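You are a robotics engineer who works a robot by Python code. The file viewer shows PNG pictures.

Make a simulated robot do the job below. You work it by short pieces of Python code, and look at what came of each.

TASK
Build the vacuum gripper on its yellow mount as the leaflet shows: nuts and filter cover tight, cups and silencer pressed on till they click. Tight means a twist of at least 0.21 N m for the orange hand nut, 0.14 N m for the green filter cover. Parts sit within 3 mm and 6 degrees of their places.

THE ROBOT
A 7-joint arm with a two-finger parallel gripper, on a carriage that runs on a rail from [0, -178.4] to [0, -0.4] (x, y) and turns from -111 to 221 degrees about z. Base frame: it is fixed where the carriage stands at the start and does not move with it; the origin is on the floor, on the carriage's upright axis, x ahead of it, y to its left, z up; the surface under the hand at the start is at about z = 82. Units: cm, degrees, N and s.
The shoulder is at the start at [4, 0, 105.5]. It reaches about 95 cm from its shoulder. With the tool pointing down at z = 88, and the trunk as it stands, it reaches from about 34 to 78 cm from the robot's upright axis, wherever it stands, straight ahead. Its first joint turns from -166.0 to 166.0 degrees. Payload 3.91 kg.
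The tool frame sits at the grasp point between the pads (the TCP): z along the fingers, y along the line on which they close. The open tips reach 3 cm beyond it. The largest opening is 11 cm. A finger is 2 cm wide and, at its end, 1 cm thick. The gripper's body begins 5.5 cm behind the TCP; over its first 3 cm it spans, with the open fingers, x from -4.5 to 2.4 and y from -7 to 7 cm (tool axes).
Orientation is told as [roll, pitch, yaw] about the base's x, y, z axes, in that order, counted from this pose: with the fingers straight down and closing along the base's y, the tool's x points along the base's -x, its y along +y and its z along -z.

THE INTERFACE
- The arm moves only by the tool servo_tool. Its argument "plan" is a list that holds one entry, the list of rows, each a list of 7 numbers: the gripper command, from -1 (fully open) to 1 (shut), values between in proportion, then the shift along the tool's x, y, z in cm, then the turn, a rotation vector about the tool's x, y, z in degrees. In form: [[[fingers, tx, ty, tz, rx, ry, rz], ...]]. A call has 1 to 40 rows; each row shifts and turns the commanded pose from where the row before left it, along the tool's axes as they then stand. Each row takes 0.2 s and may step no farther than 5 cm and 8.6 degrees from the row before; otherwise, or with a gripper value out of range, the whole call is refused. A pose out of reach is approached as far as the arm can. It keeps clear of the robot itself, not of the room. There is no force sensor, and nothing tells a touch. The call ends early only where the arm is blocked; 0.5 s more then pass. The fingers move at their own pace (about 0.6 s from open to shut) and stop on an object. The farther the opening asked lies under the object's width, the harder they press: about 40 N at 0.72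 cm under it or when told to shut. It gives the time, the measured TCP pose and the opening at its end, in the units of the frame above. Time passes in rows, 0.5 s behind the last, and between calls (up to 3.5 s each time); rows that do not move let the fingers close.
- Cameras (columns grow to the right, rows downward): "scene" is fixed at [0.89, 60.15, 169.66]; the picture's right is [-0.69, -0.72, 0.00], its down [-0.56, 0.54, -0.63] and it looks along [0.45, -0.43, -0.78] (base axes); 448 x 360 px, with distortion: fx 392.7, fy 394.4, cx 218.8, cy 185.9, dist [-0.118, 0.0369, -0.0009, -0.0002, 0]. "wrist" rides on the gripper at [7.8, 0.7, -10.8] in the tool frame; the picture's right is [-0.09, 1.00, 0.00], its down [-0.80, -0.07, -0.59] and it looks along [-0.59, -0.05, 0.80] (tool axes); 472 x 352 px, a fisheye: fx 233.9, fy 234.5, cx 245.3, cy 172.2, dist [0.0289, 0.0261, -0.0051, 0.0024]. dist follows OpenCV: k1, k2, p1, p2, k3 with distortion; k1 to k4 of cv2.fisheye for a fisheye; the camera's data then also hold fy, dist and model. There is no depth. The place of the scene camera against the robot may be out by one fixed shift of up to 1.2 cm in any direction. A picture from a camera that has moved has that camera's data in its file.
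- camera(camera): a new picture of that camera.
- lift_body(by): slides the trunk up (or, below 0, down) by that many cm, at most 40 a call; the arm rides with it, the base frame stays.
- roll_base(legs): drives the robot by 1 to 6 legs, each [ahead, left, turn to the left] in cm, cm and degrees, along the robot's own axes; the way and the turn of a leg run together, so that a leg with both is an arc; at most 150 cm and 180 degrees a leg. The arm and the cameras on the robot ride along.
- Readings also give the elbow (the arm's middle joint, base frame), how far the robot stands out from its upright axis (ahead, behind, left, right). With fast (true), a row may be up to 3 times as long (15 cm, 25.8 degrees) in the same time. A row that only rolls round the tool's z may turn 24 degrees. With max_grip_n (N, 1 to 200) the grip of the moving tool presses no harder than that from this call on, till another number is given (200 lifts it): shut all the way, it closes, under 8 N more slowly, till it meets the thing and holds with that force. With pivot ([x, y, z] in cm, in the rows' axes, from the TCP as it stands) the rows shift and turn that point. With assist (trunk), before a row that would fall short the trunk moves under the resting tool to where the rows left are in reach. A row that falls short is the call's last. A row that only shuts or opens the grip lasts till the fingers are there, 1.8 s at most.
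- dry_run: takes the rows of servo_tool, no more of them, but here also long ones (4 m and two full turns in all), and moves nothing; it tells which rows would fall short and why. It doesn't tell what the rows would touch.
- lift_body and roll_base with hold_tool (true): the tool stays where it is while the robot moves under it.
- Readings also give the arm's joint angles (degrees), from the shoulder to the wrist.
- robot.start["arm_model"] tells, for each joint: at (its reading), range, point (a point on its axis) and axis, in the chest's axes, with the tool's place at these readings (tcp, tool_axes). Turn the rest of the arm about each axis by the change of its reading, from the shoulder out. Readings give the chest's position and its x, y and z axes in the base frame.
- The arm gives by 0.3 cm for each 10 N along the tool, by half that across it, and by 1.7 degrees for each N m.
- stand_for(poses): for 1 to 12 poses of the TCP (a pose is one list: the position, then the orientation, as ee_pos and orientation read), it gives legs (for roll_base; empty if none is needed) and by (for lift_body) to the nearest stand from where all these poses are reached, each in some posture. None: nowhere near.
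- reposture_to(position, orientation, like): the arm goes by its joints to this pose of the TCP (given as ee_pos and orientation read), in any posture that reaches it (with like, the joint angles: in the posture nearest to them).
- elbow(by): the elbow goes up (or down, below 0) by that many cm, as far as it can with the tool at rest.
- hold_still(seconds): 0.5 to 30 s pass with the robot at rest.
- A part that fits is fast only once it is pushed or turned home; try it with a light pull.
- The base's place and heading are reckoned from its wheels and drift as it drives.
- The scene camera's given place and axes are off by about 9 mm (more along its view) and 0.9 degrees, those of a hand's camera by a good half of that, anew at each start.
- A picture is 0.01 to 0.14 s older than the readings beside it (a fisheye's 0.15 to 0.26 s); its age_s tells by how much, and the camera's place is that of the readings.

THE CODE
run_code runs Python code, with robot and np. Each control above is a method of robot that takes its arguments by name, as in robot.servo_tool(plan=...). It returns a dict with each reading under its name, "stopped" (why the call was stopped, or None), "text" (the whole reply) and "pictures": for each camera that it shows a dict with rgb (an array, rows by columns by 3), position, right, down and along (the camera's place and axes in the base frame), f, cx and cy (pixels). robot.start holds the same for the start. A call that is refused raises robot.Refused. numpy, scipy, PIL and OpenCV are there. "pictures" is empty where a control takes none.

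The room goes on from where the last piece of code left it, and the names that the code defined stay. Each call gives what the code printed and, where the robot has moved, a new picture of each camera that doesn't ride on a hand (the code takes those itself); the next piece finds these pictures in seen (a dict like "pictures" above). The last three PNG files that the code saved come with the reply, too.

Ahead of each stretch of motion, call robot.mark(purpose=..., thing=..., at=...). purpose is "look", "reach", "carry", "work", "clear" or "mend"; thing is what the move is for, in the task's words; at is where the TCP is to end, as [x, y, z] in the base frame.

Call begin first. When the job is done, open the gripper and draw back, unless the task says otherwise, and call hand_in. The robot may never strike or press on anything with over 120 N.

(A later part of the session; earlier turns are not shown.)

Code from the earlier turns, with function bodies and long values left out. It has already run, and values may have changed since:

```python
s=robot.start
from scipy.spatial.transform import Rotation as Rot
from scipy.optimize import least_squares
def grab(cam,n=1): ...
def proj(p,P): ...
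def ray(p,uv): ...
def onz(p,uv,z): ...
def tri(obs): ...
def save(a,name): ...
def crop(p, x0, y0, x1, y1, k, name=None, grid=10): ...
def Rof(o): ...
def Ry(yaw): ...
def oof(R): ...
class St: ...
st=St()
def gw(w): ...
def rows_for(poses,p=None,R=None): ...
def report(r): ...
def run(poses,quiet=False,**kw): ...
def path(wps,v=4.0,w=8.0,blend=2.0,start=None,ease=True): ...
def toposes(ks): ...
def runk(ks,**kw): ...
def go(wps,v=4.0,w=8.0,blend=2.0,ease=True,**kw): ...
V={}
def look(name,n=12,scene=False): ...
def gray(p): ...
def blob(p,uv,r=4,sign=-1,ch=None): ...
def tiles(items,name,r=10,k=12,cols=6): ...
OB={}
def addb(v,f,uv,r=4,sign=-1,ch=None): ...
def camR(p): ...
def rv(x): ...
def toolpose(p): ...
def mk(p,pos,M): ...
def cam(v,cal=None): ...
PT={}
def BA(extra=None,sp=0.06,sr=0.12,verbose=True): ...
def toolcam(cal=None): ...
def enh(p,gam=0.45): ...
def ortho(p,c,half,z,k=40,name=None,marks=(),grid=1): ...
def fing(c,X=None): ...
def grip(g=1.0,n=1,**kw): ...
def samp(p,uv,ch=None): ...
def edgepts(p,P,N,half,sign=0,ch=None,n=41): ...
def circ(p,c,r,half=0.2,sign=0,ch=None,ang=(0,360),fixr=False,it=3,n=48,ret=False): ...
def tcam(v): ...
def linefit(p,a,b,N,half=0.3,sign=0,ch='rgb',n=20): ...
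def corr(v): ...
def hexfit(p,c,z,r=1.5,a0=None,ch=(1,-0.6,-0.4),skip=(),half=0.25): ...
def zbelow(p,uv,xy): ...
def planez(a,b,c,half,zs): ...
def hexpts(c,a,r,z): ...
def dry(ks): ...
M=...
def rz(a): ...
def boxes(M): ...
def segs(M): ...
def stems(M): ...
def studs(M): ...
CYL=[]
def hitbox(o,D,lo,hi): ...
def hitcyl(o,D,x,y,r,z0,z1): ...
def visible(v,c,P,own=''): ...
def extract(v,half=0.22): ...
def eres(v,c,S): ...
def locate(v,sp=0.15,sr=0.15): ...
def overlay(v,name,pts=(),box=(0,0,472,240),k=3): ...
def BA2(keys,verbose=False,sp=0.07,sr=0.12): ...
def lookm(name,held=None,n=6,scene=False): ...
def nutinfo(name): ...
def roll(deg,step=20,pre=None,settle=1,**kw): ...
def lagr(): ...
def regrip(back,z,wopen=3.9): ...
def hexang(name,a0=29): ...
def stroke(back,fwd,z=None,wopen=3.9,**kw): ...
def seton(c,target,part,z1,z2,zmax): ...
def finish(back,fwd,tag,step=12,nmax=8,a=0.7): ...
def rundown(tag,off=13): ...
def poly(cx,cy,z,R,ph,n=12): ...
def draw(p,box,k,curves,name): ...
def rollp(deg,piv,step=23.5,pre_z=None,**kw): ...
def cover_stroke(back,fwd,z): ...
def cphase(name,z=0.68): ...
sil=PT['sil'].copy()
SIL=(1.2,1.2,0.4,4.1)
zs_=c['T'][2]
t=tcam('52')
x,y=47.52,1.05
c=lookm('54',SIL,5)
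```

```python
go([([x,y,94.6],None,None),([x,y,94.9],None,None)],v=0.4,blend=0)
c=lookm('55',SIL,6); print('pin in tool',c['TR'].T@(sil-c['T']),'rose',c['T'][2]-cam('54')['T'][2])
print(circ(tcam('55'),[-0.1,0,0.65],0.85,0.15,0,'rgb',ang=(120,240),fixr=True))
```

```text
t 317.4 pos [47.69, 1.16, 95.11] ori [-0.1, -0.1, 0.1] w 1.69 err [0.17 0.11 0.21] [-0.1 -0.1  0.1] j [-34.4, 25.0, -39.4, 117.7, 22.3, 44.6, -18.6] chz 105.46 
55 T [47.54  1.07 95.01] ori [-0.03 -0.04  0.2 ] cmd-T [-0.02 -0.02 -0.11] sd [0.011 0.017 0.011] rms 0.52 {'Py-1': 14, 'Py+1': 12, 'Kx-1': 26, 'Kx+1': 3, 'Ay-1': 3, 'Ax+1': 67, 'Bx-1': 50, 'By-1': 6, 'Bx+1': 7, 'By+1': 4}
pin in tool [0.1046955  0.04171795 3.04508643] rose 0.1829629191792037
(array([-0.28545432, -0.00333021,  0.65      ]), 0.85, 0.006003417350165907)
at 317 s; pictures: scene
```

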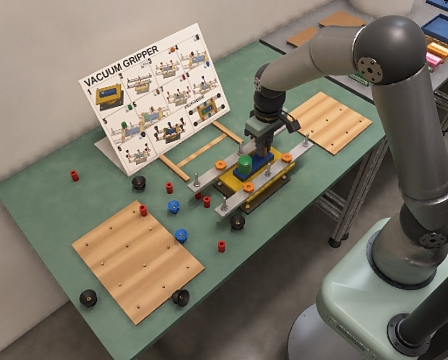

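```python
robot.mark(purpose='mend',thing='silencer',at=[float(x),float(y),94.65])
go([([x,y,95.7],None,None)],v=0.5)
ks=path([([x,y,94.7],None,None),([x,y,93.7],None,None)],v=0.35,blend=0); runk(ks)
c=lookm('56',SIL,6); T0=c['T'][2]; print('pin in tool',c['TR'].T@(sil-c['T']))
f=lambda v: circ(tcam(v),[-0.28,0,0.65],0.85,0.15,0,'rgb',ang=(120,240),fixr=True)[0][0]
print(f('56'))
go([([x,y,T0-0.3],None,None),([x,y,T0+0.0],None,None)],v=0.3,blend=0)
c=lookm('57',SIL,6); print('pin in tool',c['TR'].T@(sil-c['T']),'rose',c['T'][2]-T0,f('57'))
```

```text
t 318.7 pos [47.59, 1.0, 95.94] ori [-0.1, -0.1, 0.0] w 1.69 err [ 0.07 -0.05  0.24] [-0.1 -0.1 -0. ] j [-34.9, 24.1, -39.9, 117.4, 21.4, 45.6, -17.8] chz 105.45 
t 320.4 pos [47.54, 1.02, 94.64] ori [0.0, -0.2, 0.0] w 1.69 err [ 0.02 -0.03  0.94] [ 0.  -0.2  0. ] j [-34.8, 25.9, -40.1, 117.9, 23.8, 44.2, -19.9] chz 105.6 
56 T [47.55  1.09 94.66] ori [ 0.01 -0.1   0.2 ] cmd-T [-0.03 -0.04 -0.96] sd [0.01  0.017 0.011] rms 0.44 {'Py-1': 14, 'Py+1': 12, 'Kx-1': 25, 'Kx+1': 3, 'Ay-1': 3, 'Ax+1': 66, 'Bx-1': 50, 'By-1': 6, 'Bx+1': 7, 'By+1': 4}
pin in tool [0.11224684 0.01958722 2.69254664]
-0.2858449313275731
t 321.5 pos [47.54, 1.02, 94.64] ori [0.0, -0.2, 0.1] w 1.69 err [ 0.02 -0.03 -0.02] [ 0.  -0.2  0.1] j [-34.9, 25.5, -40.2, 118.1, 23.5, 44.1, -19.7] chz 105.48 
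57 T [47.55  1.1  94.66] ori [ 0.01 -0.14  0.22] cmd-T [-0.03 -0.05 -0.  ] sd [0.01  0.017 0.011] rms 0.49 {'Py-1': 14, 'Py+1': 12, 'Kx-1': 26, 'Kx+1': 3, 'Ay-1': 3, 'Ax+1': 66, 'Bx-1': 50, 'By-1': 6, 'Bx+1': 6, 'By+1': 4}
pin in tool [0.11129812 0.00806004 2.69645826] rose 0.003985693088552011 -0.28768399929472094
at 322 s; pictures: scene
```

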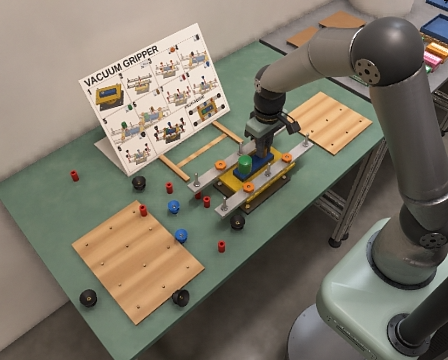

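```python
go([([x,y,T0+0.07],None,None)],v=0.3)
c=lookm('58',SIL,6); print('pin in tool',c['TR'].T@(sil-c['T']),'rose',c['T'][2]-T0,f('58'))
```

```text
t 321.9 pos [47.54, 1.03, 94.64] ori [0.0, -0.1, 0.0] w 1.69 err [ 0.02 -0.02 -0.09] [ 0.  -0.1  0. ] j [-35.0, 25.6, -40.1, 118.0, 23.5, 44.2, -19.6] chz 105.5 
58 T [47.55  1.1  94.66] ori [ 0.02 -0.09  0.2 ] cmd-T [-0.03 -0.05  0.07] sd [0.01  0.017 0.011] rms 0.47 {'Py-1': 14, 'Py+1': 12, 'Kx-1': 26, 'Kx+1': 3, 'Ay-1': 3, 'Ax+1': 66, 'Bx-1': 50, 'By-1': 6, 'Bx+1': 7, 'By+1': 4}
pin in tool [0.11224623 0.01139924 2.69385339] rose 0.001304780912022352 -0.2867395762570238
at 322 s; pictures: scene
```

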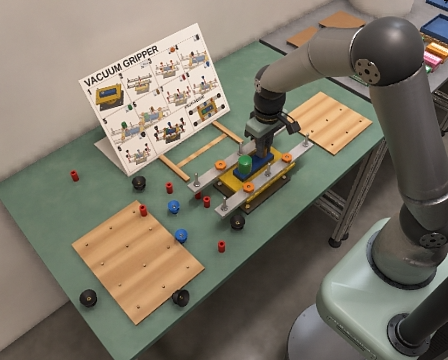

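```python
crop(V['S0'],55,160,255,320,8,'a.png',10)
crop(V['0'],340,20,472,200,7,'b.png',10)
```

```text
at 322 s; pictures: a.png, b.png
```

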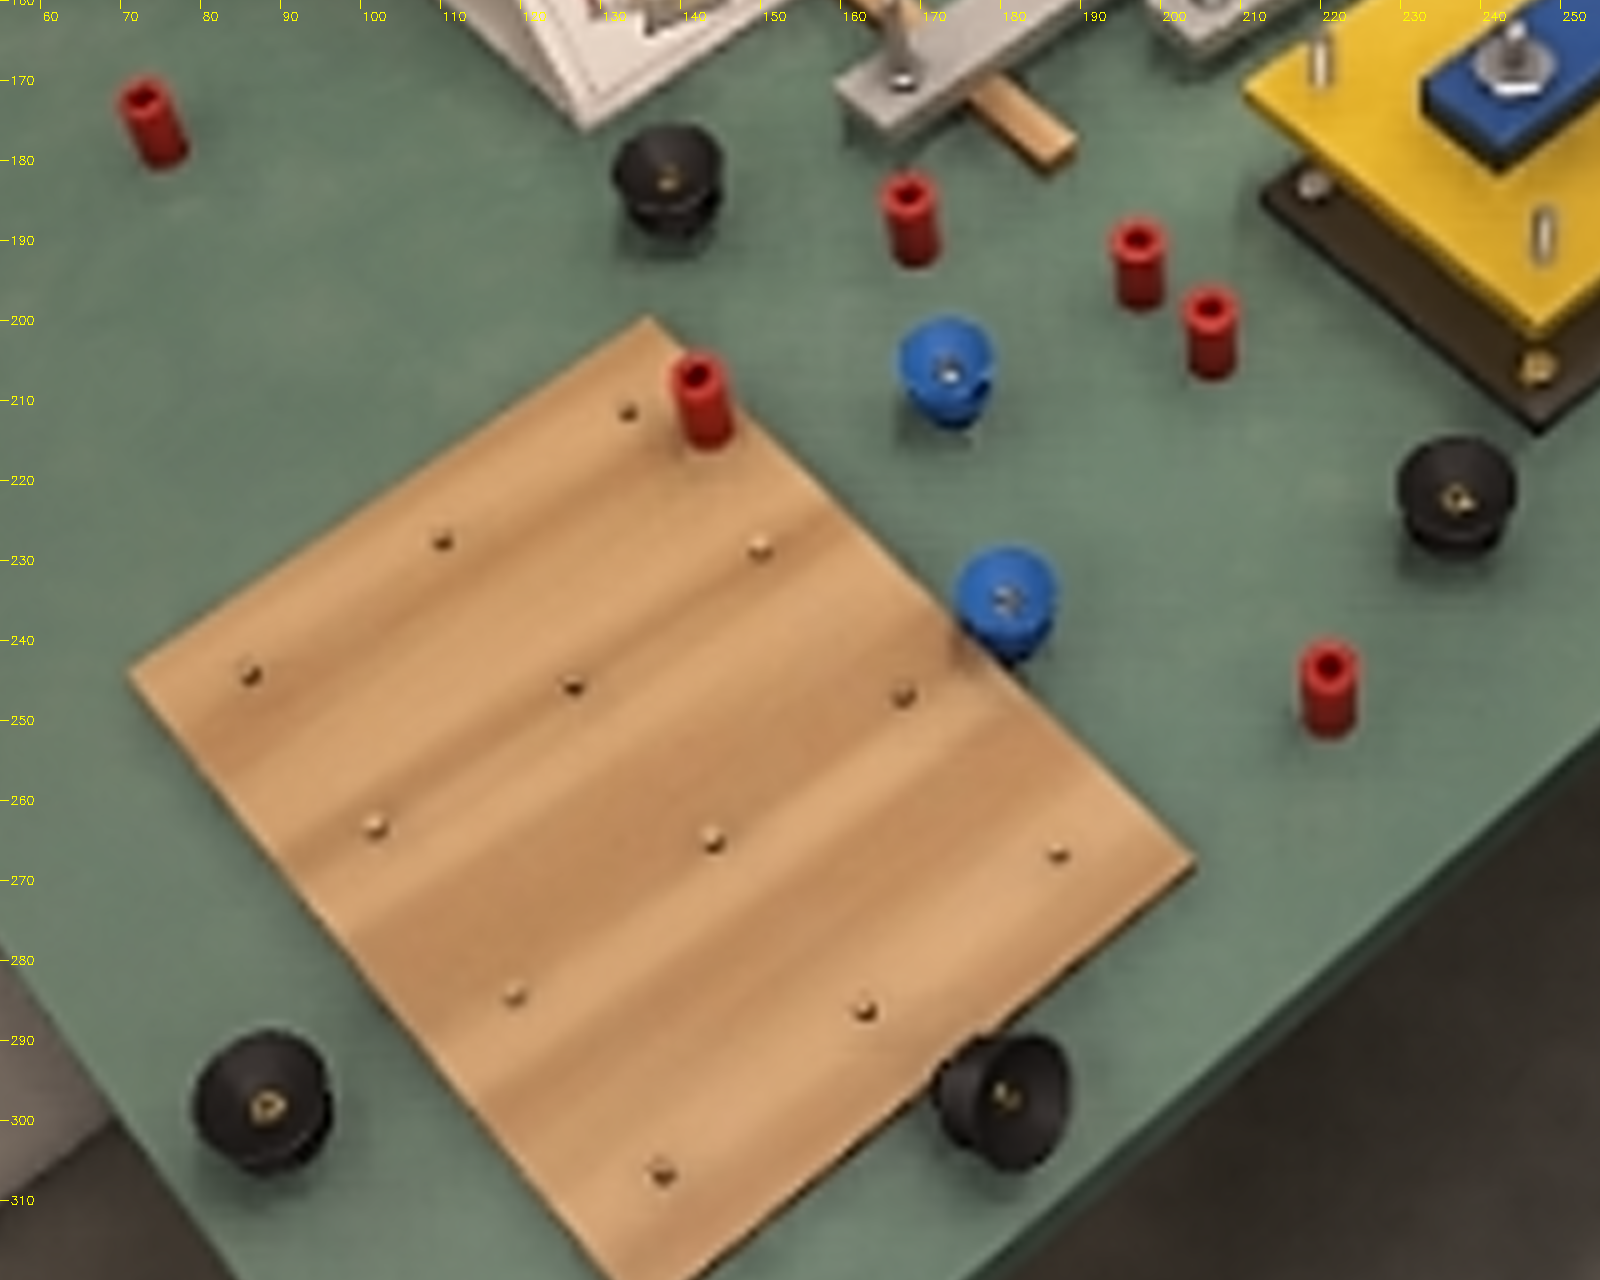

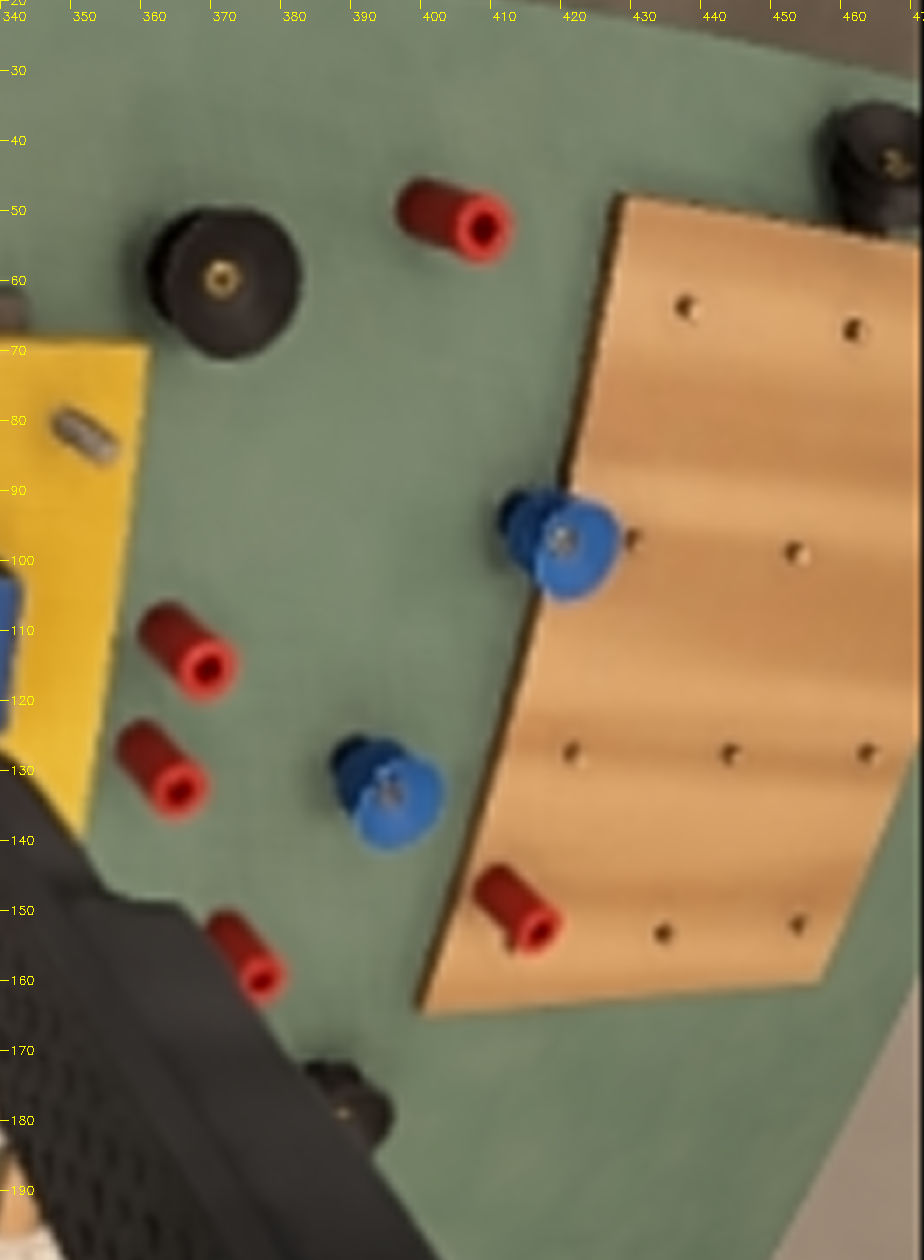

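```python
RC=(1,0,0)
for v,f,uv,r in [('S0','R2',(168.6,184.3),2.5),('S0','R3',(197.1,190),2.5),('S0','R4',(206.3,198.5),2.5),('S0','R5',(142,206.9),2.5),('S0','R6',(221.1,243.4),2.5),('S0','R1',(73,172.1),2.5),
  ('0','R2',(377.2,160),3),('0','R3',(365.6,132.9),3.5),('0','R4',(369.6,115.4),3.5),('0','R5',(417,153),2.6),('0','R6',(409,52.5),3.5),
  ('31','R2',(107,45),6.5),('31','R3',(169.3,100.7),6),('31','R5',(38.3,94.3),4.5),('29','R4',(151.7,32),6.5),('34','R4',(342,116),5.5),('34','R2',(358.3,185.7),4),('34','R5',(422.3,173.3),3.5),('38','R2',(76.7,19),5),('38','R5',(23.7,70),4),('46','R4',(402,120),5),('46','R6',(466,16.3),4.5),('1','R6',(415.5,138),3.2),('1','R2',(321.7,207),3.2)]:
    addb(v,f,uv,r,-1,RC)
for k,uv in {('S0','U1'):(173.7,206.3),('0','U1'):(395.8,133.2),('31','U1'):(104.3,110.7),('38','U1'):(79.5,79.3),('S0','U2'):(181,235),('0','U2'):(420.7,97.3),('31','U2'):(106,175.7),('29','U2'):(69.3,97.2),('34','U2'):(430,85.5),('38','U2'):(85.7,143.7),('34','cup1'):(339,15.7),('46','cup1'):(408.7,23.5),('S0','K2'):(138.4,182.3),('0','K2'):(389,179),('31','K2'):(48,1.5),('S0','K4'):(180.6,297),('0','K4'):(467.5,43.3)}.items(): OB[k]=np.array(uv,float)
for v in ('38','46'): extract(v,0.18)
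BA2(['ax','ay','apsi','bx','by','bpsi'],False,sp=0.1,sr=0.17)
for f in ['R2','R3','R4','R5','R6','U1','U2','cup1','K2','K4']: print(f,np.round(PT[f],2),{v:np.round(proj(cam(v),PT[f])[0]-uv,1).tolist() for (v,g),uv in OB.items() if g==f})
S=cam('S0'); zt=np.mean([PT[f][2] for f in ('R2','R3','R4','R6')])
print('R1',onz(S,OB[('S0','R1')],zt),'K3',onz(S,(88.3,298.3),PT['cup1'][2]))
for f in ['tAr','tAm','tAl','tBl']: print(f,np.round(PT[f],2))
print({k:np.round(q,2).tolist() for k,q in stems(M).items()})
print('table corners',onz(S,[(0,184),(0,198),(115,359),(131,359),(258,40)],82.45))
```

```text
w [-0.061  0.025 -0.011 -0.454 -0.31   0.161] sd [0.022 0.022 0.015 0.039 0.046 0.044]
{'ax': 42.31, 'ay': 4.71, 'apsi': -0.03, 'bx': 52.61, 'by': 4.63, 'bpsi': -0.34}
R2 [61.4  23.71 85.36] {'S0': [0.0, -0.1], '0': [4.5, -2.6], '31': [0.3, -0.2], '34': [0.1, 0.1], '38': [0.3, -0.2], '1': [4.2, 4.8]}
R3 [54.36 19.23 85.43] {'S0': [0.1, -0.0], '0': [0.1, -0.0], '31': [-0.0, -0.0]}
R4 [50.48 19.42 85.39] {'S0': [0.1, 0.1], '0': [-0.1, -0.1], '29': [0.1, -0.1], '34': [0.2, 0.0], '46': [0.1, 0.0]}
R5 [59.64 34.02 86.16] {'S0': [0.1, 0.1], '0': [-0.1, -0.1], '31': [-0.0, -0.0], '34': [0.0, 0.0], '38': [-0.1, -0.0]}
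R6 [37.7  26.08 85.4 ] {'S0': [-0.1, -0.1], '0': [-0.2, -0.0], '46': [0.1, -0.2], '1': [-0.2, 0.1]}
U1 [55.01 27.26 84.75] {'S0': [-0.3, -0.1], '0': [-0.2, 0.0], '31': [0.0, 0.0], '38': [-0.0, 0.1]}
U2 [46.67 31.6  84.77] {'S0': [0.0, 0.1], '0': [-0.3, 0.1], '31': [-0.1, 0.2], '29': [-0.3, -0.2], '34': [-0.1, -0.2], '38': [0.1, 0.1]}
cup1 [39.64 18.52 84.86] {'0': [0.0, 0.0], '1': [-0.1, 0.3], 'S0': [0.0, -0.1], '34': [0.1, -0.2], '46': [-0.2, -0.0]}
K2 [68.09 29.27 84.68] {'S0': [0.3, 0.6], '0': [-0.3, 0.6], '31': [-0.1, 0.1]}
K4 [34.19 42.29 84.37] {'S0': [0.0, -0.0], '0': [0.0, 0.0]}
R1 [[84.20089787 41.22781702 85.39685619]] K3 [[48.25958022 58.35896342 84.85573022]]
tAr [ 42.24 -11.36  94.89]
tAm [42.28  4.77 94.94]
tAl [42.31 20.73 94.95]
tBl [52.68 20.66 94.92]
{'Ar': [42.3, -11.29, 94.95], 'Am': [42.31, 4.71, 94.95], 'Al': [42.32, 20.71, 94.95], 'Br': [52.52, -11.37, 94.95], 'Bm': [52.61, 4.63, 94.95], 'Bl': [52.71, 20.63, 94.95]}
table corners [[ 98.53429828  59.26554017  82.45      ]
 [ 93.45452294  61.48102739  82.45      ]
 [ 33.67245     61.6220455   82.45      ]
 [ 31.32469082  59.02500894  82.45      ]
 [ 98.28464354 -52.87631542  82.45      ]]
at 322 s; pictures: none, as the robot has not moved
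```

```python
st.t=0.
def Rt(yaw,t): return Ry(yaw)@rv([0,t,0])
def path(wps,v=4.0,w=8.0,blend=2.0,start=None,ease=True):
    s0=(st.p,st.yaw,st.g,st.t) if start is None else tuple(start)+((st.t,) if len(start)==3 else ())
    K=[np.r_[s0[0],s0[1],s0[2],s0[3]]]
    for wp in wps:
        q,yy,gg=wp[:3]; tt=wp[3] if len(wp)>3 else None
        K.append(np.r_[q,K[-1][3] if yy is None else yy,K[-1][4] if gg is None else gg,K[-1][5] if tt is None else tt])
    K=np.array(K,float); D=np.diff(K,axis=0)
    T=np.maximum(np.maximum(np.linalg.norm(D[:,:3],axis=1)/v,np.hypot(D[:,3],D[:,5])/w),1e-3)
    c=np.r_[0,np.cumsum(T)]; tot=c[-1]; ramp=min(1.5,tot) if ease else 1e-6
    n=max(1,int(np.ceil(tot+ramp-1e-4))); out=[]
    for t in np.arange(1,n+1)/n*(tot+ramp):
        x=t*t/(2*ramp) if t<ramp else (tot-(tot+ramp-t)**2/(2*ramp) if t>tot else t-ramp/2)
        k=np.array([np.interp(x,c,K[:,j]) for j in range(6)])
        for i in range(1,len(K)-1):
            L0=np.linalg.norm(D[i-1,:3]);L1=np.linalg.norm(D[i,:3])
            if L0<1e-6 or L1<1e-6 or blend<=0: continue
            b=min(blend/L0*T[i-1],blend/L1*T[i],T[i-1]/2,T[i]/2)
            if abs(x-c[i])<b:
                u=(x-c[i]+b)/(2*b); k=(1-u)**2*(K[i]-D[i-1]*b/T[i-1])+2*u*(1-u)*K[i]+u*u*(K[i]+D[i]*b/T[i])
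        out.append(k)
    out[-1]=K[-1]; return out
def toposes(ks): return [(k[:3],Rt(k[3],k[5]),float(np.clip(k[4],-1,1))) for k in ks]
def runk(ks,**kw):
    st.yaw=ks[-1][3]; st.t=ks[-1][5]; return run(toposes(ks),**kw)
def withg(k,g): k=k.copy(); k[4]=g; return k
def here(): return np.r_[st.p,st.yaw,st.g,st.t]
def boxpts(lo,hi,d=0.45):
    ax=[np.linspace(a,b,max(2,int(np.ceil((b-a)/d))+1)) for a,b in zip(lo,hi)]
    P=np.stack(np.meshgrid(*ax,indexing='ij'),-1).reshape(-1,3); return P[((P==lo)|(P==hi)).any(1)]
def cylpts(c,r,z0,z1,d=0.4):
    a=np.linspace(0,2*np.pi,max(10,int(2*np.pi*r/d)),endpoint=False); zs=np.linspace(z0,z1,max(2,int(abs(z1-z0)/d)+1))
    return np.array([[c[0]+r*np.cos(t),c[1]+r*np.sin(t),z] for t in a for z in zs])
u=np.random.RandomState(0).randn(300,3); u/=np.linalg.norm(u,axis=1)[:,None]
GB=dict(body=boxpts([-2.4,-5.6,-11],[2.4,5.6,-5.5]),box=boxpts([-4.5,-2.3,-10.8],[-2.4,2.3,-5.5]),wrist=cylpts((0,0),4.1,-24,-11,0.7),cam=np.array([8.9,.8,-12.3])+2.4*u)
FG=np.vstack([boxpts([-1,0,0.5],[1,1.05,3],0.35),boxpts([-1,0,-5.5],[1,1.9,0.7],0.35)])
ENV={'table':('b',[31,-53,70],[98.5,61.5,82.45]),'plate':('b',[40.45,-4.8,88.6],[54.45,14.2,89.4]),'block':('b',[45.5,-1.4,89.4],[49.4,10.9,91.2]),'base':('b',[40,-4.5,82.4],[55,14,83.3]),
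 'barA':('b',[40.8,-13.3,89.38],[43.82,22.72,90.58]),'barB':('b',[51.1,-13.4,89.38],[54.22,22.65,90.58]),'cover':('c',(47.44,8.33),1.85,91.1,94.8),'sil':('c',(47.44,1.11),1.0,91.1,94.6),
 'boardL':('b',[35.2,31.8,82.4],[65.5,55.8,83.2]),'stick':('b',[60.5,16.8,82.4],[76,18.6,83.45])}
for k,q in studs(M).items(): ENV['n'+k]=('c',q[:2],1.62,90.5,92.0)
for k,q in stems(M).items(): ENV[k]=('c',q[:2],0.4,90.5,95.0); ENV['h'+k]=('c',q[:2],0.9,90.5,91.15)
PT['R1']=np.array([84.2,41.23,85.4]); PT['K3']=np.array([48.26,58.36,84.85]); PT['K1']=PT['cup1'].copy()
for k in ['R1','R2','R3','R4','R5','R6']: ENV[k]=('c',PT[k][:2],0.87,82.4,PT[k][2])
for k in ['U1','U2']: ENV[k]=('c',PT[k][:2],1.65,82.4,86.1)
for k in ['K1','K2','K3','K4']: ENV[k]=('c',PT[k][:2],2.1,82.4,86.1)
lf=np.array([74.4,0,82.6]); ln=np.array([-0.87,0,0.49]); lu=np.array([0.49,0,0.87])
def sdf(o,P):
    if o[0]=='b': q=np.maximum(np.array(o[1])-P,P-np.array(o[2]))
    else: q=np.stack([np.linalg.norm(P[:,:2]-o[1],axis=1)-o[2],np.maximum(o[3]-P[:,2],P[:,2]-o[4])],-1)
    return np.linalg.norm(np.maximum(q,0),axis=1)+np.minimum(q.max(1),0)
def clear(ks,skip=(),held=None,w=None,lim=1.5,sub=2,start=True):
    K=([here()] if start else [])+list(ks); out={}
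    K=[K[0]]+[a+(b-a)*(j+1)/sub for a,b in zip(K,K[1:]) for j in range(sub)]
    for k in K:
        R=Rt(k[3],k[5]); ww=5.5*(1-k[4]) if w is None else w
        parts=dict(GB); parts['finger']=np.vstack([FG+[0,ww/2,0],FG*[1,-1,1]-[0,ww/2,0]])
        if held is not None: parts['held']=held
        for pn,Q in parts.items():
            P=k[:3]+Q@R.T; c0=P.mean(0); rad=np.linalg.norm(P-c0,axis=1).max()
            for en,o in list(ENV.items())+[('leaf',None)]:
                if en in skip: continue
                if o is None: L=np.stack([(P-lf)@ln,P[:,1],(P-lf)@lu],-1); d=sdf(('b',[-16,-13,0],[0,30.5,33]),L).min()
                else:
                    if sdf(o,c0[None])[0]>rad+lim: continue
                    d=sdf(o,P).min()
                if d<lim and d<out.get(en,(9,))[0]: out[en]=(round(float(d),2),pn)
    return dict(sorted(out.items(),key=lambda a:a[1][0]))
def tcp_for(P,yaw,t,reach=2.0): return np.array(P,float)-Rt(yaw,t)@[0,0,reach]
def axial(P,yaw,t,w,back=(0,2,4,6,8,10,12)): return [np.r_[tcp_for(P,yaw,t,2.0+b),yaw,gw(w),t] for b in back]
print(onz(cam('S0'),[(136,199.5),(71,244),(204.5,267.5),(128,176.5)],83.15))
for f,yaw,t in [('R3',0,20),('R3',0,24),('R4',180,11),('R4',180,13),('R2',0,0),('R5',0,0),('R6',0,0),('R6',30,0),('R6',-40,0)]:
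    print(f,yaw,t,clear(axial([*PT[f][:2],PT[f][2]-0.9],yaw,t,3.3),skip=(f,),start=False))
G1=[84.2,41.23,84.5]
for yaw,t in [(206,45),(206,52),(190,52),(222,52),(26,-45),(26,-50)]:
    p_=tcp_for(G1,yaw,t); o_=oof(Rt(yaw,t)); r=robot.stand_for(poses=[[*map(float,p_),*map(float,o_)]]); print(yaw,t,r['text'],clear(axial(G1,yaw,t,3.3),skip=('R1',),start=False))
```

```text
[[64.97334926 32.77622281 83.15      ]
 [64.99169206 53.68669029 83.15      ]
 [36.4915038  32.82964176 83.15      ]
 [73.41946508 29.56301763 83.15      ]]
R3 0 20 {'barB': (0.79, 'finger'), 'table': (0.8, 'finger'), 'ns4': (0.9, 'body')}
R3 0 24 {'table': (0.76, 'finger'), 'barB': (1.1, 'finger'), 'ns4': (1.32, 'body')}
R4 180 11 {'barB': (0.54, 'finger'), 'ns4': (0.55, 'body'), 'table': (0.87, 'finger'), 'Bl': (0.91, 'body'), 'barA': (0.91, 'box'), 'Al': (1.12, 'box'), 'hBl': (1.24, 'body'), 'hAl': (1.36, 'box')}
R4 180 13 {'barA': (0.62, 'box'), 'Al': (0.71, 'box'), 'barB': (0.71, 'finger'), 'ns4': (0.72, 'body'), 'table': (0.85, 'finger'), 'hAl': (1.09, 'box'), 'Bl': (1.19, 'body'), 'hBl': (1.38, 'body')}
R2 0 0 {'table': (1.01, 'finger')}
R5 0 0 {'boardL': (1.06, 'finger')}
R6 0 0 {'table': (1.05, 'finger')}
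R6 30 0 {'barA': (0.91, 'finger'), 'hAl': (0.97, 'body'), 'Al': (0.98, 'body'), 'table': (1.05, 'finger')}
R6 -40 0 {'table': (1.05, 'finger'), 'barA': (1.42, 'box')}
206 45 legs: None
by: None {'table': (0.64, 'finger')}
206 52 legs: None
by: None {'table': (0.65, 'finger'), 'leaf': (1.38, 'body')}
190 52 legs: None
by: None {'table': (0.65, 'finger')}
222 52 legs: None
by: None {'leaf': (-0.85, 'body'), 'table': (0.65, 'finger')}
26 -45 legs: None
by: None {'table': (0.64, 'finger')}
26 -50 legs: None
by: None {'table': (0.64, 'finger'), 'K2': (0.91, 'cam'), 'leaf': (1.46, 'body')}
at 322 s; pictures: scene
```

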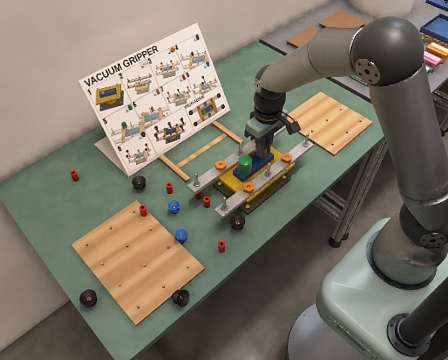

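```python
am=s['arm_model']; AP=np.array(am['point']);AA=np.array(am['axis']);A0=np.array(am['at']);RG=np.array(am['range']);TA=np.array(am['tool_axes']).T
def fk(q,chest=np.array([0,-0.04,105.5])):
    R=np.eye(3);t=np.zeros(3);pts=[]
    for i in range(7):
        pts.append(chest+R@AP[i]+t); Ri=rv(AA[i]/np.linalg.norm(AA[i])*(q[i]-A0[i])); t=t+R@(AP[i]-Ri@AP[i]); R=R@Ri
    return chest+R@np.array(am['tcp'])+t,R@TA,pts
print(fk(st.last['joint angles'])[0],st.last['ee_pos'])
qs=np.array([0,90,0,0,0,0,0.]); 
for j4 in (2,5,10,15,20,30): qs[3]=j4; pts=fk(qs)[2]; print(j4,round(np.linalg.norm(pts[5]-pts[1]),2),end='; ')
def ik(p,R,q0,chz=105.5):
    def res(q):
        a,B,_=fk(q,np.array([0,-0.04,chz])); return np.r_[a-p,Rot.from_matrix(B@R.T).as_rotvec(degrees=True)*0.3,(q-q0)*0.001]
    o=least_squares(res,np.clip(q0,RG[:,0]+1,RG[:,1]-1),bounds=(RG[:,0],RG[:,1])); return np.round(o.x,0),round(float(np.linalg.norm(o.fun[:6])),2)
print()
for yaw,t in [(206,52),(206,60),(196,60),(190,65),(196,70),(26,-50),(26,-55)]:
    p_=tcp_for(G1,yaw,t); R_=Rt(yaw,t)
    print(yaw,t,ik(p_,R_,np.array([-26,70,0,40,0,30,-160 if yaw>100 else 0.])), robot.stand_for(poses=[[*map(float,p_),*map(float,oof(R_))]])['text'].replace('\n',' '),clear(axial(G1,yaw,t,3.3),skip=('R1',),start=False))
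ks=path([([50,10,105],100,None,0),([70,35,100],196,None,60),(tcp_for(G1,196,60,6),196,None,60),(tcp_for(G1,196,60),196,None,60)],v=1000,w=1000,blend=0,ease=False)
ks=[np.r_[50,10,105,100,0,0],np.r_[70,35,100,196,0,60],np.r_[tcp_for(G1,196,60,6),196,0,60],np.r_[tcp_for(G1,196,60),196,0,60]]
dry(ks)
```

```text
[47.59242584  1.0898192  94.69406875] [47.54, 1.03, 94.64]
2 74.12; 5 74.25; 10 74.37; 15 74.35; 20 74.18; 30 73.43; 
206 52 (array([ -27.,   79.,    2.,   35.,   -9.,   14., -172.]), 0.0) legs: None by: None {'table': (0.65, 'finger'), 'leaf': (1.38, 'body')}
206 60 (array([ -29.,   76.,   -4.,   44.,   -8.,   -1., -168.]), 0.0) legs: [[0.0, 0.0, 15.0]] by: -10.0 {'table': (0.68, 'finger'), 'leaf': (1.05, 'body')}
196 60 (array([ -40.,   80.,  -30.,   42.,    3.,    5., -149.]), 0.0) legs: [[0.0, 0.0, 30.0]] by: -10.0 {'table': (0.68, 'finger')}
190 65 (array([ -48.,   87.,  -52.,   41.,   11.,    5., -132.]), 0.0) legs: [[0.0, 0.0, 15.0]] by: -10.0 {'table': (0.72, 'finger')}
196 70 (array([ -46.,   83.,  -41.,   47.,   27.,   -9., -161.]), 0.0) legs: [] by: -10.0 {'table': (0.39, 'box')}
26 -50 (array([-28.,  80.,  -2.,  32.,  -0.,  19.,   3.]), 0.0) legs: None by: None {'table': (0.64, 'finger'), 'K2': (0.91, 'cam'), 'leaf': (1.46, 'body')}
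26 -55 (array([-29.,  77.,  -3.,  39.,   1.,   8.,   3.]), 0.0) legs: None by: None {'K2': (0.22, 'cam'), 'table': (0.57, 'cam'), 'leaf': (1.25, 'body'), 'boardL': (1.35, 'cam')}
every row is in reach
at 322 s; pictures: scene
```

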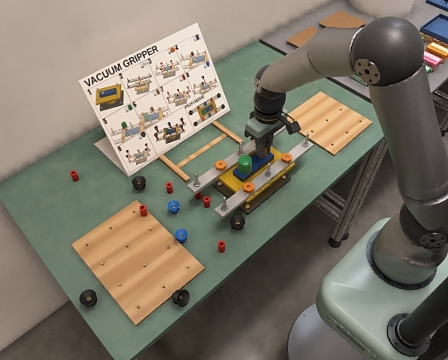

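```python
ENV['boardL']=('b',[36.4,32.8,82.4],[65.1,53.8,83.15])
CYL.append((47.44,1.11,1.2,91.2,94.7))
GP=lambda f,d=0.9: np.array([PT[f][0],PT[f][1],PT[f][2]-d])
off=np.array([0.05,-0.05,-0.12])
x,y=st.p[:2]
P=GP('R3')
robot.mark(purpose='clear',thing='silencer',at=[float(x),float(y),99.5])
k0=here(); k0[2]=T0-0.15; k0[4]=gw(3.0); runk([k0],max_grip_n=200)
ks=path([([x,y,100],None,None,0),(tcp_for(P,0,24,16)+off,0,gw(3.3),24),(tcp_for(P,0,24,6)+off,None,None,None)],v=4,blend=2.5)
cl=clear(ks,skip=('R3',)); print(cl); assert min(v[0] for v in cl.values())>0.4
robot.mark(purpose='reach',thing='red sleeve',at=[float(a) for a in tcp_for(P,0,24)])
runk(ks)
c=lookm('60',None,8)
overlay('60','a.png',list(stems(M).values())+[PT['R3'],PT['R4'],PT['R2']],k=3)
```

```text
t 322.5 pos [47.54, 1.04, 94.66] ori [0.0, -0.1, 0.1] w 3.0 err [ 0.02 -0.01  0.15] [ 0.  -0.1  0.1] j [-34.9, 25.6, -40.1, 118.0, 23.5, 44.2, -19.7] chz 105.52 
{'block': (0.31, 'finger'), 'sil': (0.44, 'finger'), 'barB': (1.2, 'finger')}
Traceback (most recent call last):
  File "code90", line 11, in <module>
    cl=clear(ks,skip=('R3',)); print(cl); assert min(v[0] for v in cl.values())>0.4
                                                 ^^^^^^^^^^^^^^^^^^^^^^^^^^^^^^^^^^
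AssertionError
at 323 s; pictures: scene
```

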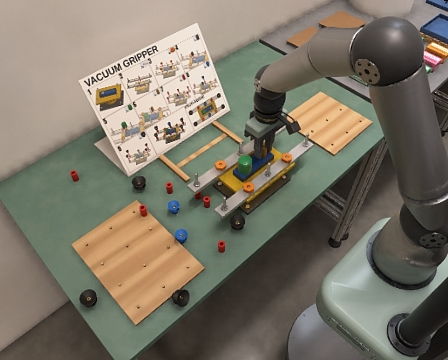

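```python
robot.mark(purpose='reach',thing='red sleeve',at=[float(a) for a in tcp_for(P,0,24)])
runk(ks)
c=lookm('60',None,8)
overlay('60','a.png',list(stems(M).values())+[PT['R3'],PT['R4'],PT['R2']],k=3)
```

```text
t 325.4 pos [56.74, 19.09, 89.99] ori [0.1, 24.1, 0.2] w 3.3 err [-0.11 -0.09  0.1 ] [0.09 0.1  0.16] j [-34.8, 55.9, -31.3, 72.4, 29.8, 83.7, -0.3] chz 105.5 
60 T [56.67 19.14 90.04] ori [-0.1  23.85  0.04] cmd-T [ 0.18  0.04 -0.15] sd [0.009 0.011 0.035] rms 0.53 {'Py+1': 13, 'Kx-1': 3, 'Kx+1': 17, 'Ky+1': 8, 'Bx-1': 44, 'Bx+1': 52, 'By+1': 7}
at 325 s; pictures: scene, a.png
```

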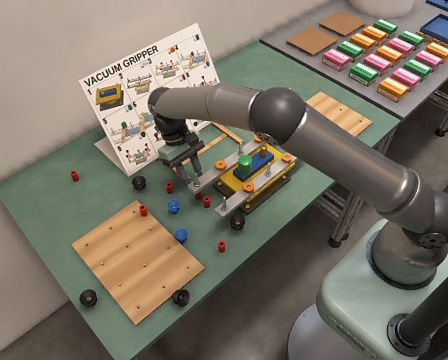

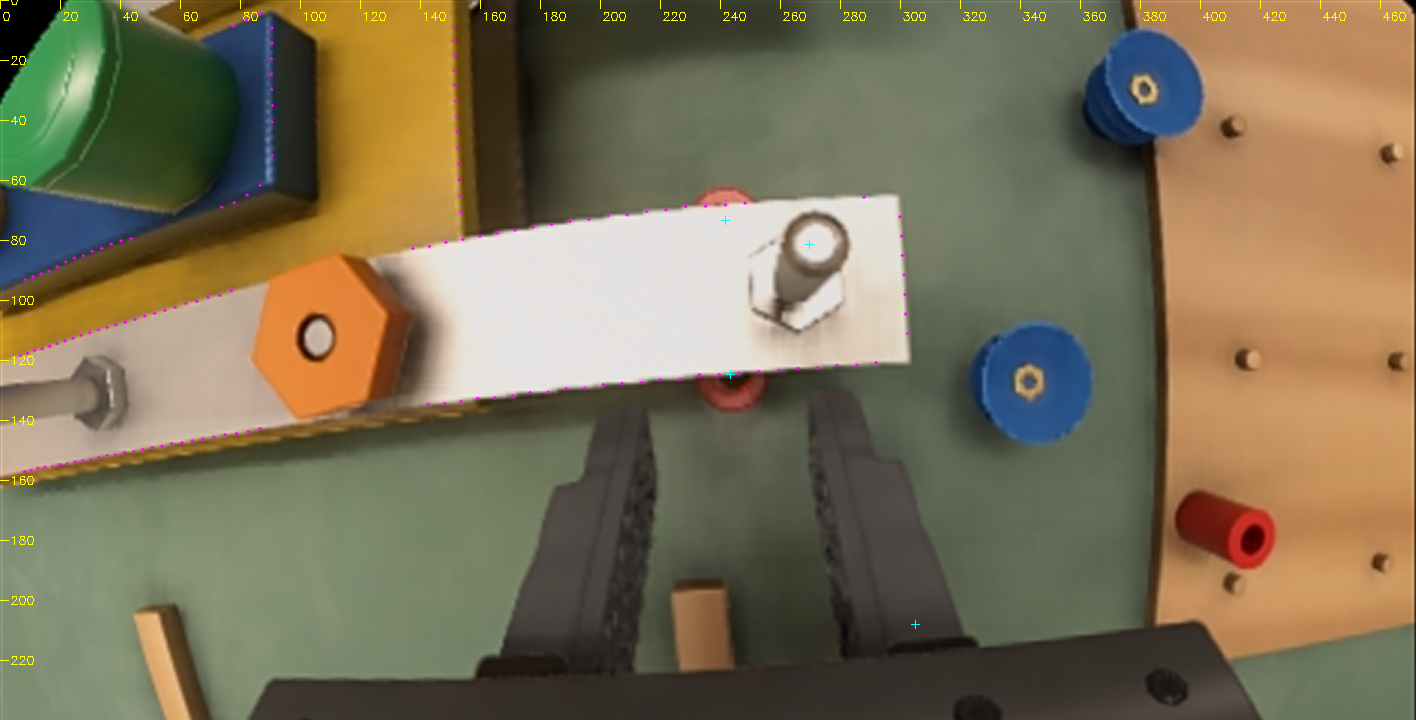

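```python
def mk_(p,t,a): robot.mark(purpose=p,thing=t,at=[float(round(x,2)) for x in a])
def cgo(wps,skip=(),held=None,w=None,minc=0.4,tail=(),fast=False,quiet=False,run_kw={},**kw):
    ks=path(wps,**kw); cl=clear(ks[1:] if False else ks,skip=skip,held=held,w=w,start=False)
    if cl: print('clear',cl)
    assert not cl or min(v[0] for v in cl.values())>minc,'too close'
    for g in tail: ks.append(withg(ks[-1],g))
    return runk(ks,**({'fast':True} if fast else {}),**run_kw)
class H: pass
def held_pts(rel,R,r,h):   # rel: top centre minus TCP, world axes
    return (cylpts(rel[:2],r,rel[2]-h,rel[2]))@R
def red_top(v,z,xy,r_in=0.46):
    c=cam(v); a=circ(c,[xy[0],xy[1],z],r_in,0.25,1,(1,0,0)); return a
q=tcp_for(P,0,24)+corr('60')
cgo([(q,None,None)],skip=('R3',),v=2.6,tail=(1.0,),run_kw=dict(max_grip_n=16))
assert 1.4<st.last['width']<2.0
c=lookm('61',None,5); H.rel=PT['R3']-c['T']; H.loc=st.R.T@H.rel; print('rel',H.rel)
del ENV['R3']
tg=stems(M)['Br']; hv=np.array([tg[0],tg[1],98.65])-H.rel+off
mk_('carry','red sleeve',hv-[0,0,4.55])
up=st.p-st.R@[0,0,12.5]
cgo([(up,None,None),([up[0]-1.5,up[1]-6,hv[2]+1.2],None,None),(hv+[0,0,1.2],None,None),(hv,None,None)],held=held_pts(H.rel,st.R,0.87,2.95),w=1.7,v=4,blend=2.5)
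SLV=(2.0,1.1,0.5,4.6)
c=lookm('62',SLV,8); top=c['T']+c['TR']@H.loc; print('predicted top',top,'seen',red_top('62',top[2],top),'target',tg)
overlay('62','a.png',list(stems(M).values())+[top],k=3)
tiles([(v,enh(V[v],0.7),(243,146)) for v in ('61','62')],'b.png',r=34,k=7,cols=2)
```

```text
clear {'table': (0.62, 'finger'), 'barB': (1.22, 'finger'), 'ns4': (1.47, 'body')}
t 327.8 pos [55.29, 19.2, 86.34] ori [0.0, 24.1, 0.1] w 1.68 err [-0.07 -0.07  0.13] [-0.   0.1  0.1] j [-35.5, 57.0, -30.0, 76.8, 30.5, 78.4, -1.2] chz 105.5 
61 T [55.11 19.24 86.4 ] ori [-0.   24.05 -0.05] cmd-T [ 0.25  0.03 -0.19] sd [0.011 0.02  0.027] rms 0.85 {'Py+1': 14, 'Kx+1': 4, 'Ky+1': 8, 'Bx-1': 32, 'Bx+1': 30}
rel [-0.7458292  -0.01084296 -0.97060004]
clear {'Br': (0.7, 'held'), 'table': (1.06, 'held'), 'barB': (1.33, 'finger')}
t 330.8 pos [53.4, -11.45, 99.63] ori [0.0, 24.1, 0.1] w 1.68 err [ 0.09 -0.04  0.13] [-0.   0.1  0.1] j [-13.9, 43.2, -39.6, 83.5, 16.9, 84.9, -27.8] chz 105.48 
62 T [ 53.14 -11.39  99.74] ori [-0.04 24.24  0.1 ] cmd-T [ 0.17 -0.02 -0.24] sd [0.039 0.031 0.045] rms 0.41 {'Kx-1': 18, 'Ky-1': 10, 'Ax-1': 40, 'Ay-1': 7, 'Ax+1': 68, 'Bx+1': 33}
predicted top [ 52.3903023  -11.40698062  98.77593089] seen (array([ 52.38566551, -11.33998376,  98.77593089]), 0.49798859506429, 0.006734823741524731) target [ 52.5181381  -11.37222602  94.95      ]
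at 331 s; pictures: scene, a.png, b.png
```

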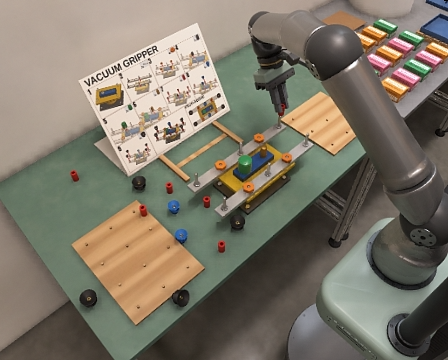

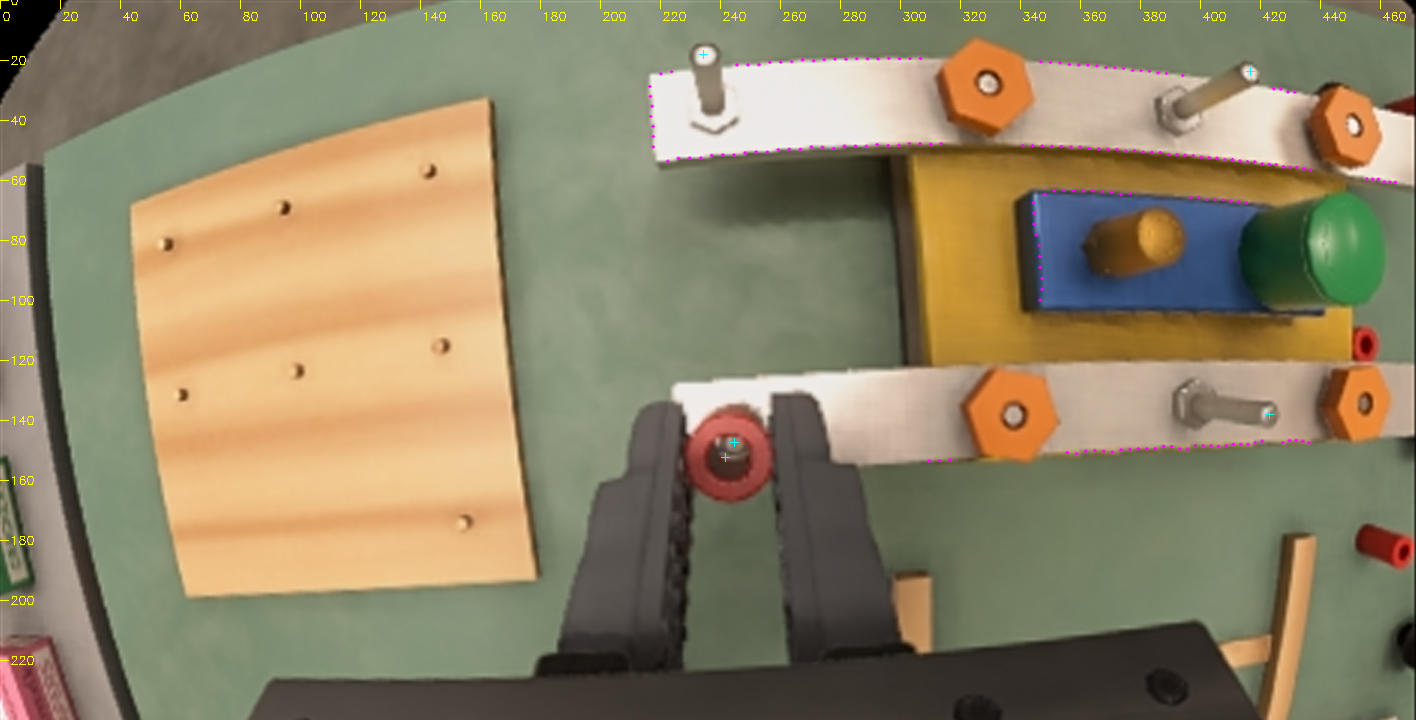

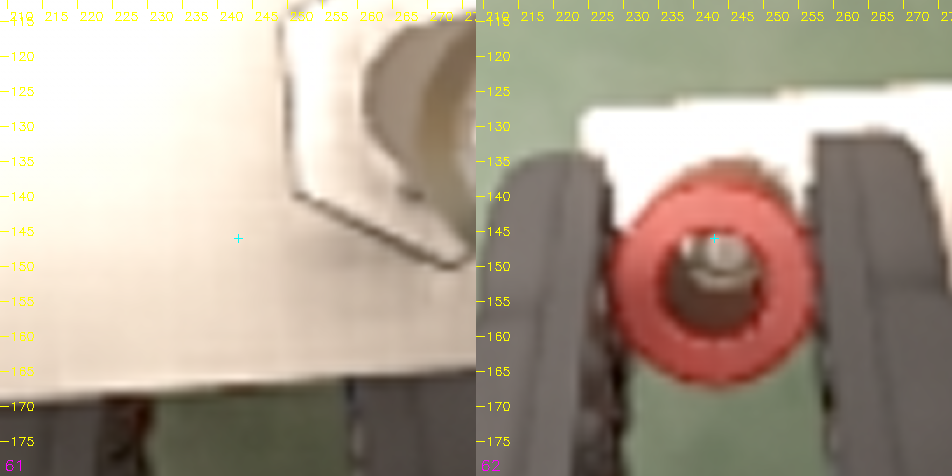

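```python
def insert(top,tg,ztop,v=1.3):
    d=np.r_[tg[:2]-top[:2],0]; p1=st.p+d+[0,0,-0.25]; p2=st.p+d+[0,0,ztop-top[2]]
    return go([(p1,None,None),(p1+[0,0,-0.9],None,None),(p2,None,None)],v=v,blend=0.08)
top=red_top('62',top[2],top)[0]
insert(top,tg,94.05,1.0)
c=lookm('63',SLV,6); top=c['T']+c['TR']@H.loc; print('predicted top',top,'seen',red_top('63',top[2],top))
tiles([(v,enh(V[v],0.7),(243,146)) for v in ('62','63')],'b.png',r=34,k=7,cols=2)
```

```text
t 332.5 pos [53.48, -11.36, 95.02] ori [0.0, 24.1, 0.1] w 1.68 err [0.03 0.08 0.25] [-0.   0.1  0.1] j [-12.9, 46.5, -37.7, 85.3, 18.3, 80.0, -27.9] chz 105.48 
63 T [ 53.25 -11.45  95.15] ori [-2.000e-02  2.428e+01  1.200e-01] cmd-T [ 0.2   0.01 -0.37] sd [0.023 0.022 0.035] rms 0.48 {'Kx-1': 15, 'Ky-1': 10, 'Ax-1': 3, 'Ay-1': 7, 'Ax+1': 60, 'Bx+1': 31}
predicted top [ 52.49499973 -11.46305707  94.17906725] seen (array([ 52.51677691, -11.40681491,  94.17906725]), 0.4966779724777231, 0.007543824408242195)
at 332 s; pictures: scene, b.png
```

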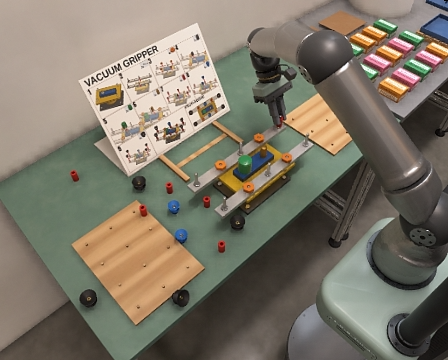

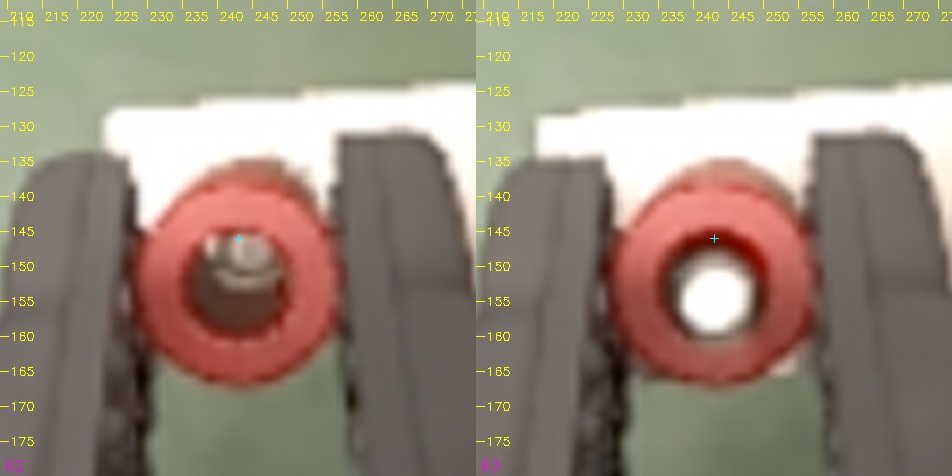

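```python
def done_sleeve(k):
    q=stems(M)[k]; ENV['sl'+k]=('c',q[:2],0.95,91.1,94.2); CYL.append((q[0],q[1],1.15,91,94.4))
def release(thing,w):
    mk_('clear',thing,[st.p[0],st.p[1],100]); k=here(); k[4]=gw(w); runk([k],max_grip_n=200)
def meas_red(v,f,r_out=0.9):
    c=cam(v); a=circ(c,PT[f],0.5,0.3,1,(1,0,0)); print(f,'seen',np.round(a[0],2),'r',round(a[1],2),'res',round(a[2],3),'was',np.round(PT[f],2)); return a
def reach_red(f,yaw,name,via=(),t=0,back=6,w=3.4,useloc=True,**kw):
    P=GP(f); mk_('reach','red sleeve',tcp_for(P,yaw,t))
    pre=tcp_for(P,yaw,t,2+back)+off; top_=tcp_for(P,yaw,t,2+(100.3-P[2])/np.cos(np.radians(t))-2)+off
    cgo([([st.p[0],st.p[1],100.0],None,None)]+list(via)+[(top_,yaw,gw(w),t),(pre,None,None)],v=4.3,blend=2.5,minc=0.25,**kw)
    c=lookm(name,None,6) if useloc else (look(name,6),cam(name))[1]
    return c
def grasp_red(f,yaw,name,Pt,t=0):
    q=tcp_for(np.r_[Pt[:2],Pt[2]-0.9],yaw,t)+corr(name)
    cgo([(q,None,None)],skip=(f,),v=2.6,tail=(1.0,),run_kw=dict(max_grip_n=16))
    assert 1.4<st.last['width']<2.0
    del ENV[f]; H.loc=st.R.T@(Pt-(st.p-corr(name))); H.t=t
def carry_red(stem,yaw,name,via=(),lift=None,**kw):
    tg=stems(M)[stem]; hv=np.array([tg[0],tg[1],98.65])-Rt(yaw,H.t)@H.loc+np.array([0.1,-0.03,-0.17])
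    mk_('carry','red sleeve',hv-[0,0,4.5])
    up=st.p-st.R[:,2]*(hv[2]+0.8-st.p[2])/np.cos(np.radians(H.t)) if lift is None else lift
    cgo([(up,None,None)]+list(via)+[(hv+[0,0,1.2],yaw,None),(hv,None,None)],held=held_pts(st.R@H.loc,st.R,0.87,2.95),w=1.7,v=4.3,blend=2.5,**kw)
    c=lookm(name,SLV,8); top=c['T']+c['TR']@H.loc; a=red_top(name,top[2],top); print('predicted top',np.round(top,2),'seen',np.round(a[0],2),round(a[1],3),round(a[2],3),'target',np.round(tg,2))
    b=circ(c,a[0]-[0,0,2.95],0.9,0.2,-1,(1,-0.7,-0.3),ang=(yaw+180-60,yaw+180+60),fixr=True); print('bottom',np.round(b[0],2),round(b[2],3))
    overlay(name,'a.png',list(stems(M).values())+[a[0]],k=3)
    return a[0],tg
done_sleeve('Br'); release('red sleeve',3.1)
c=reach_red('R2',0,'64'); a=meas_red('64','R2')
assert np.linalg.norm(a[0]-PT['R2'])<0.3
grasp_red('R2',0,'64',a[0])
top,tg=carry_red('Ar',0,'65')
```

```text
t 333.1 pos [53.47, -11.37, 95.0] ori [0.0, 24.1, 0.1] w 3.16 err [0.02 0.07 0.23] [-0.   0.1  0.1] j [-12.9, 46.5, -37.7, 85.3, 18.3, 79.9, -27.9] chz 105.48 
clear {'slBr': (0.53, 'finger'), 'Br': (0.9, 'finger')}
t 336.2 pos [61.44, 23.54, 92.66] ori [0.2, 0.2, 0.1] w 3.38 err [-0.01 -0.12  0.32] [0.2 0.2 0.1] j [-41.8, 50.2, -33.3, 76.8, 29.0, 61.6, 4.1] chz 105.51 
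64 T [61.56 23.53 92.49] ori [0.19 0.22 0.02] cmd-T [-0.11  0.13 -0.15] sd [0.016 0.15  0.064] rms 0.2 {'Bx-1': 7, 'Bx+1': 31}
R2 seen [61.39 23.67 85.36] r 0.46 res 0.007 was [61.4  23.71 85.36]
clear {'table': (0.86, 'finger')}
t 338.4 pos [61.17, 23.69, 86.51] ori [-0.1, -0.2, 0.0] w 1.7 err [-0.12 -0.11  0.2 ] [-0.1 -0.2 -0. ] j [-41.0, 54.5, -30.8, 78.8, 30.4, 55.0, 3.3] chz 105.51 
clear {'Ar': (0.64, 'held'), 'table': (1.11, 'held')}
t 341.9 pos [42.29, -11.19, 99.73] ori [-0.1, -0.1, 0.0] w 1.69 err [-0.11  0.13  0.15] [-0.1 -0.1 -0. ] j [-26.6, 16.0, -48.5, 121.9, 15.9, 48.4, -31.6] chz 105.52 
65 T [ 42.27 -11.23  99.84] ori [-0.36  0.14  0.02] cmd-T [ 0.13 -0.09 -0.26] sd [0.029 0.024 0.047] rms 0.35 {'Py+1': 8, 'Kx-1': 26, 'Ky-1': 10, 'Kx+1': 13, 'Ax-1': 59, 'Ay-1': 4, 'Ax+1': 32, 'Bx-1': 32, 'Bx+1': 14}
predicted top [ 42.27 -11.23  98.74] seen [ 42.44 -11.2   98.74] 0.451 0.008 target [ 42.3  -11.29  94.95]
bottom [ 42.41 -11.2   95.79] 0.007
at 342 s; pictures: scene, a.png
```

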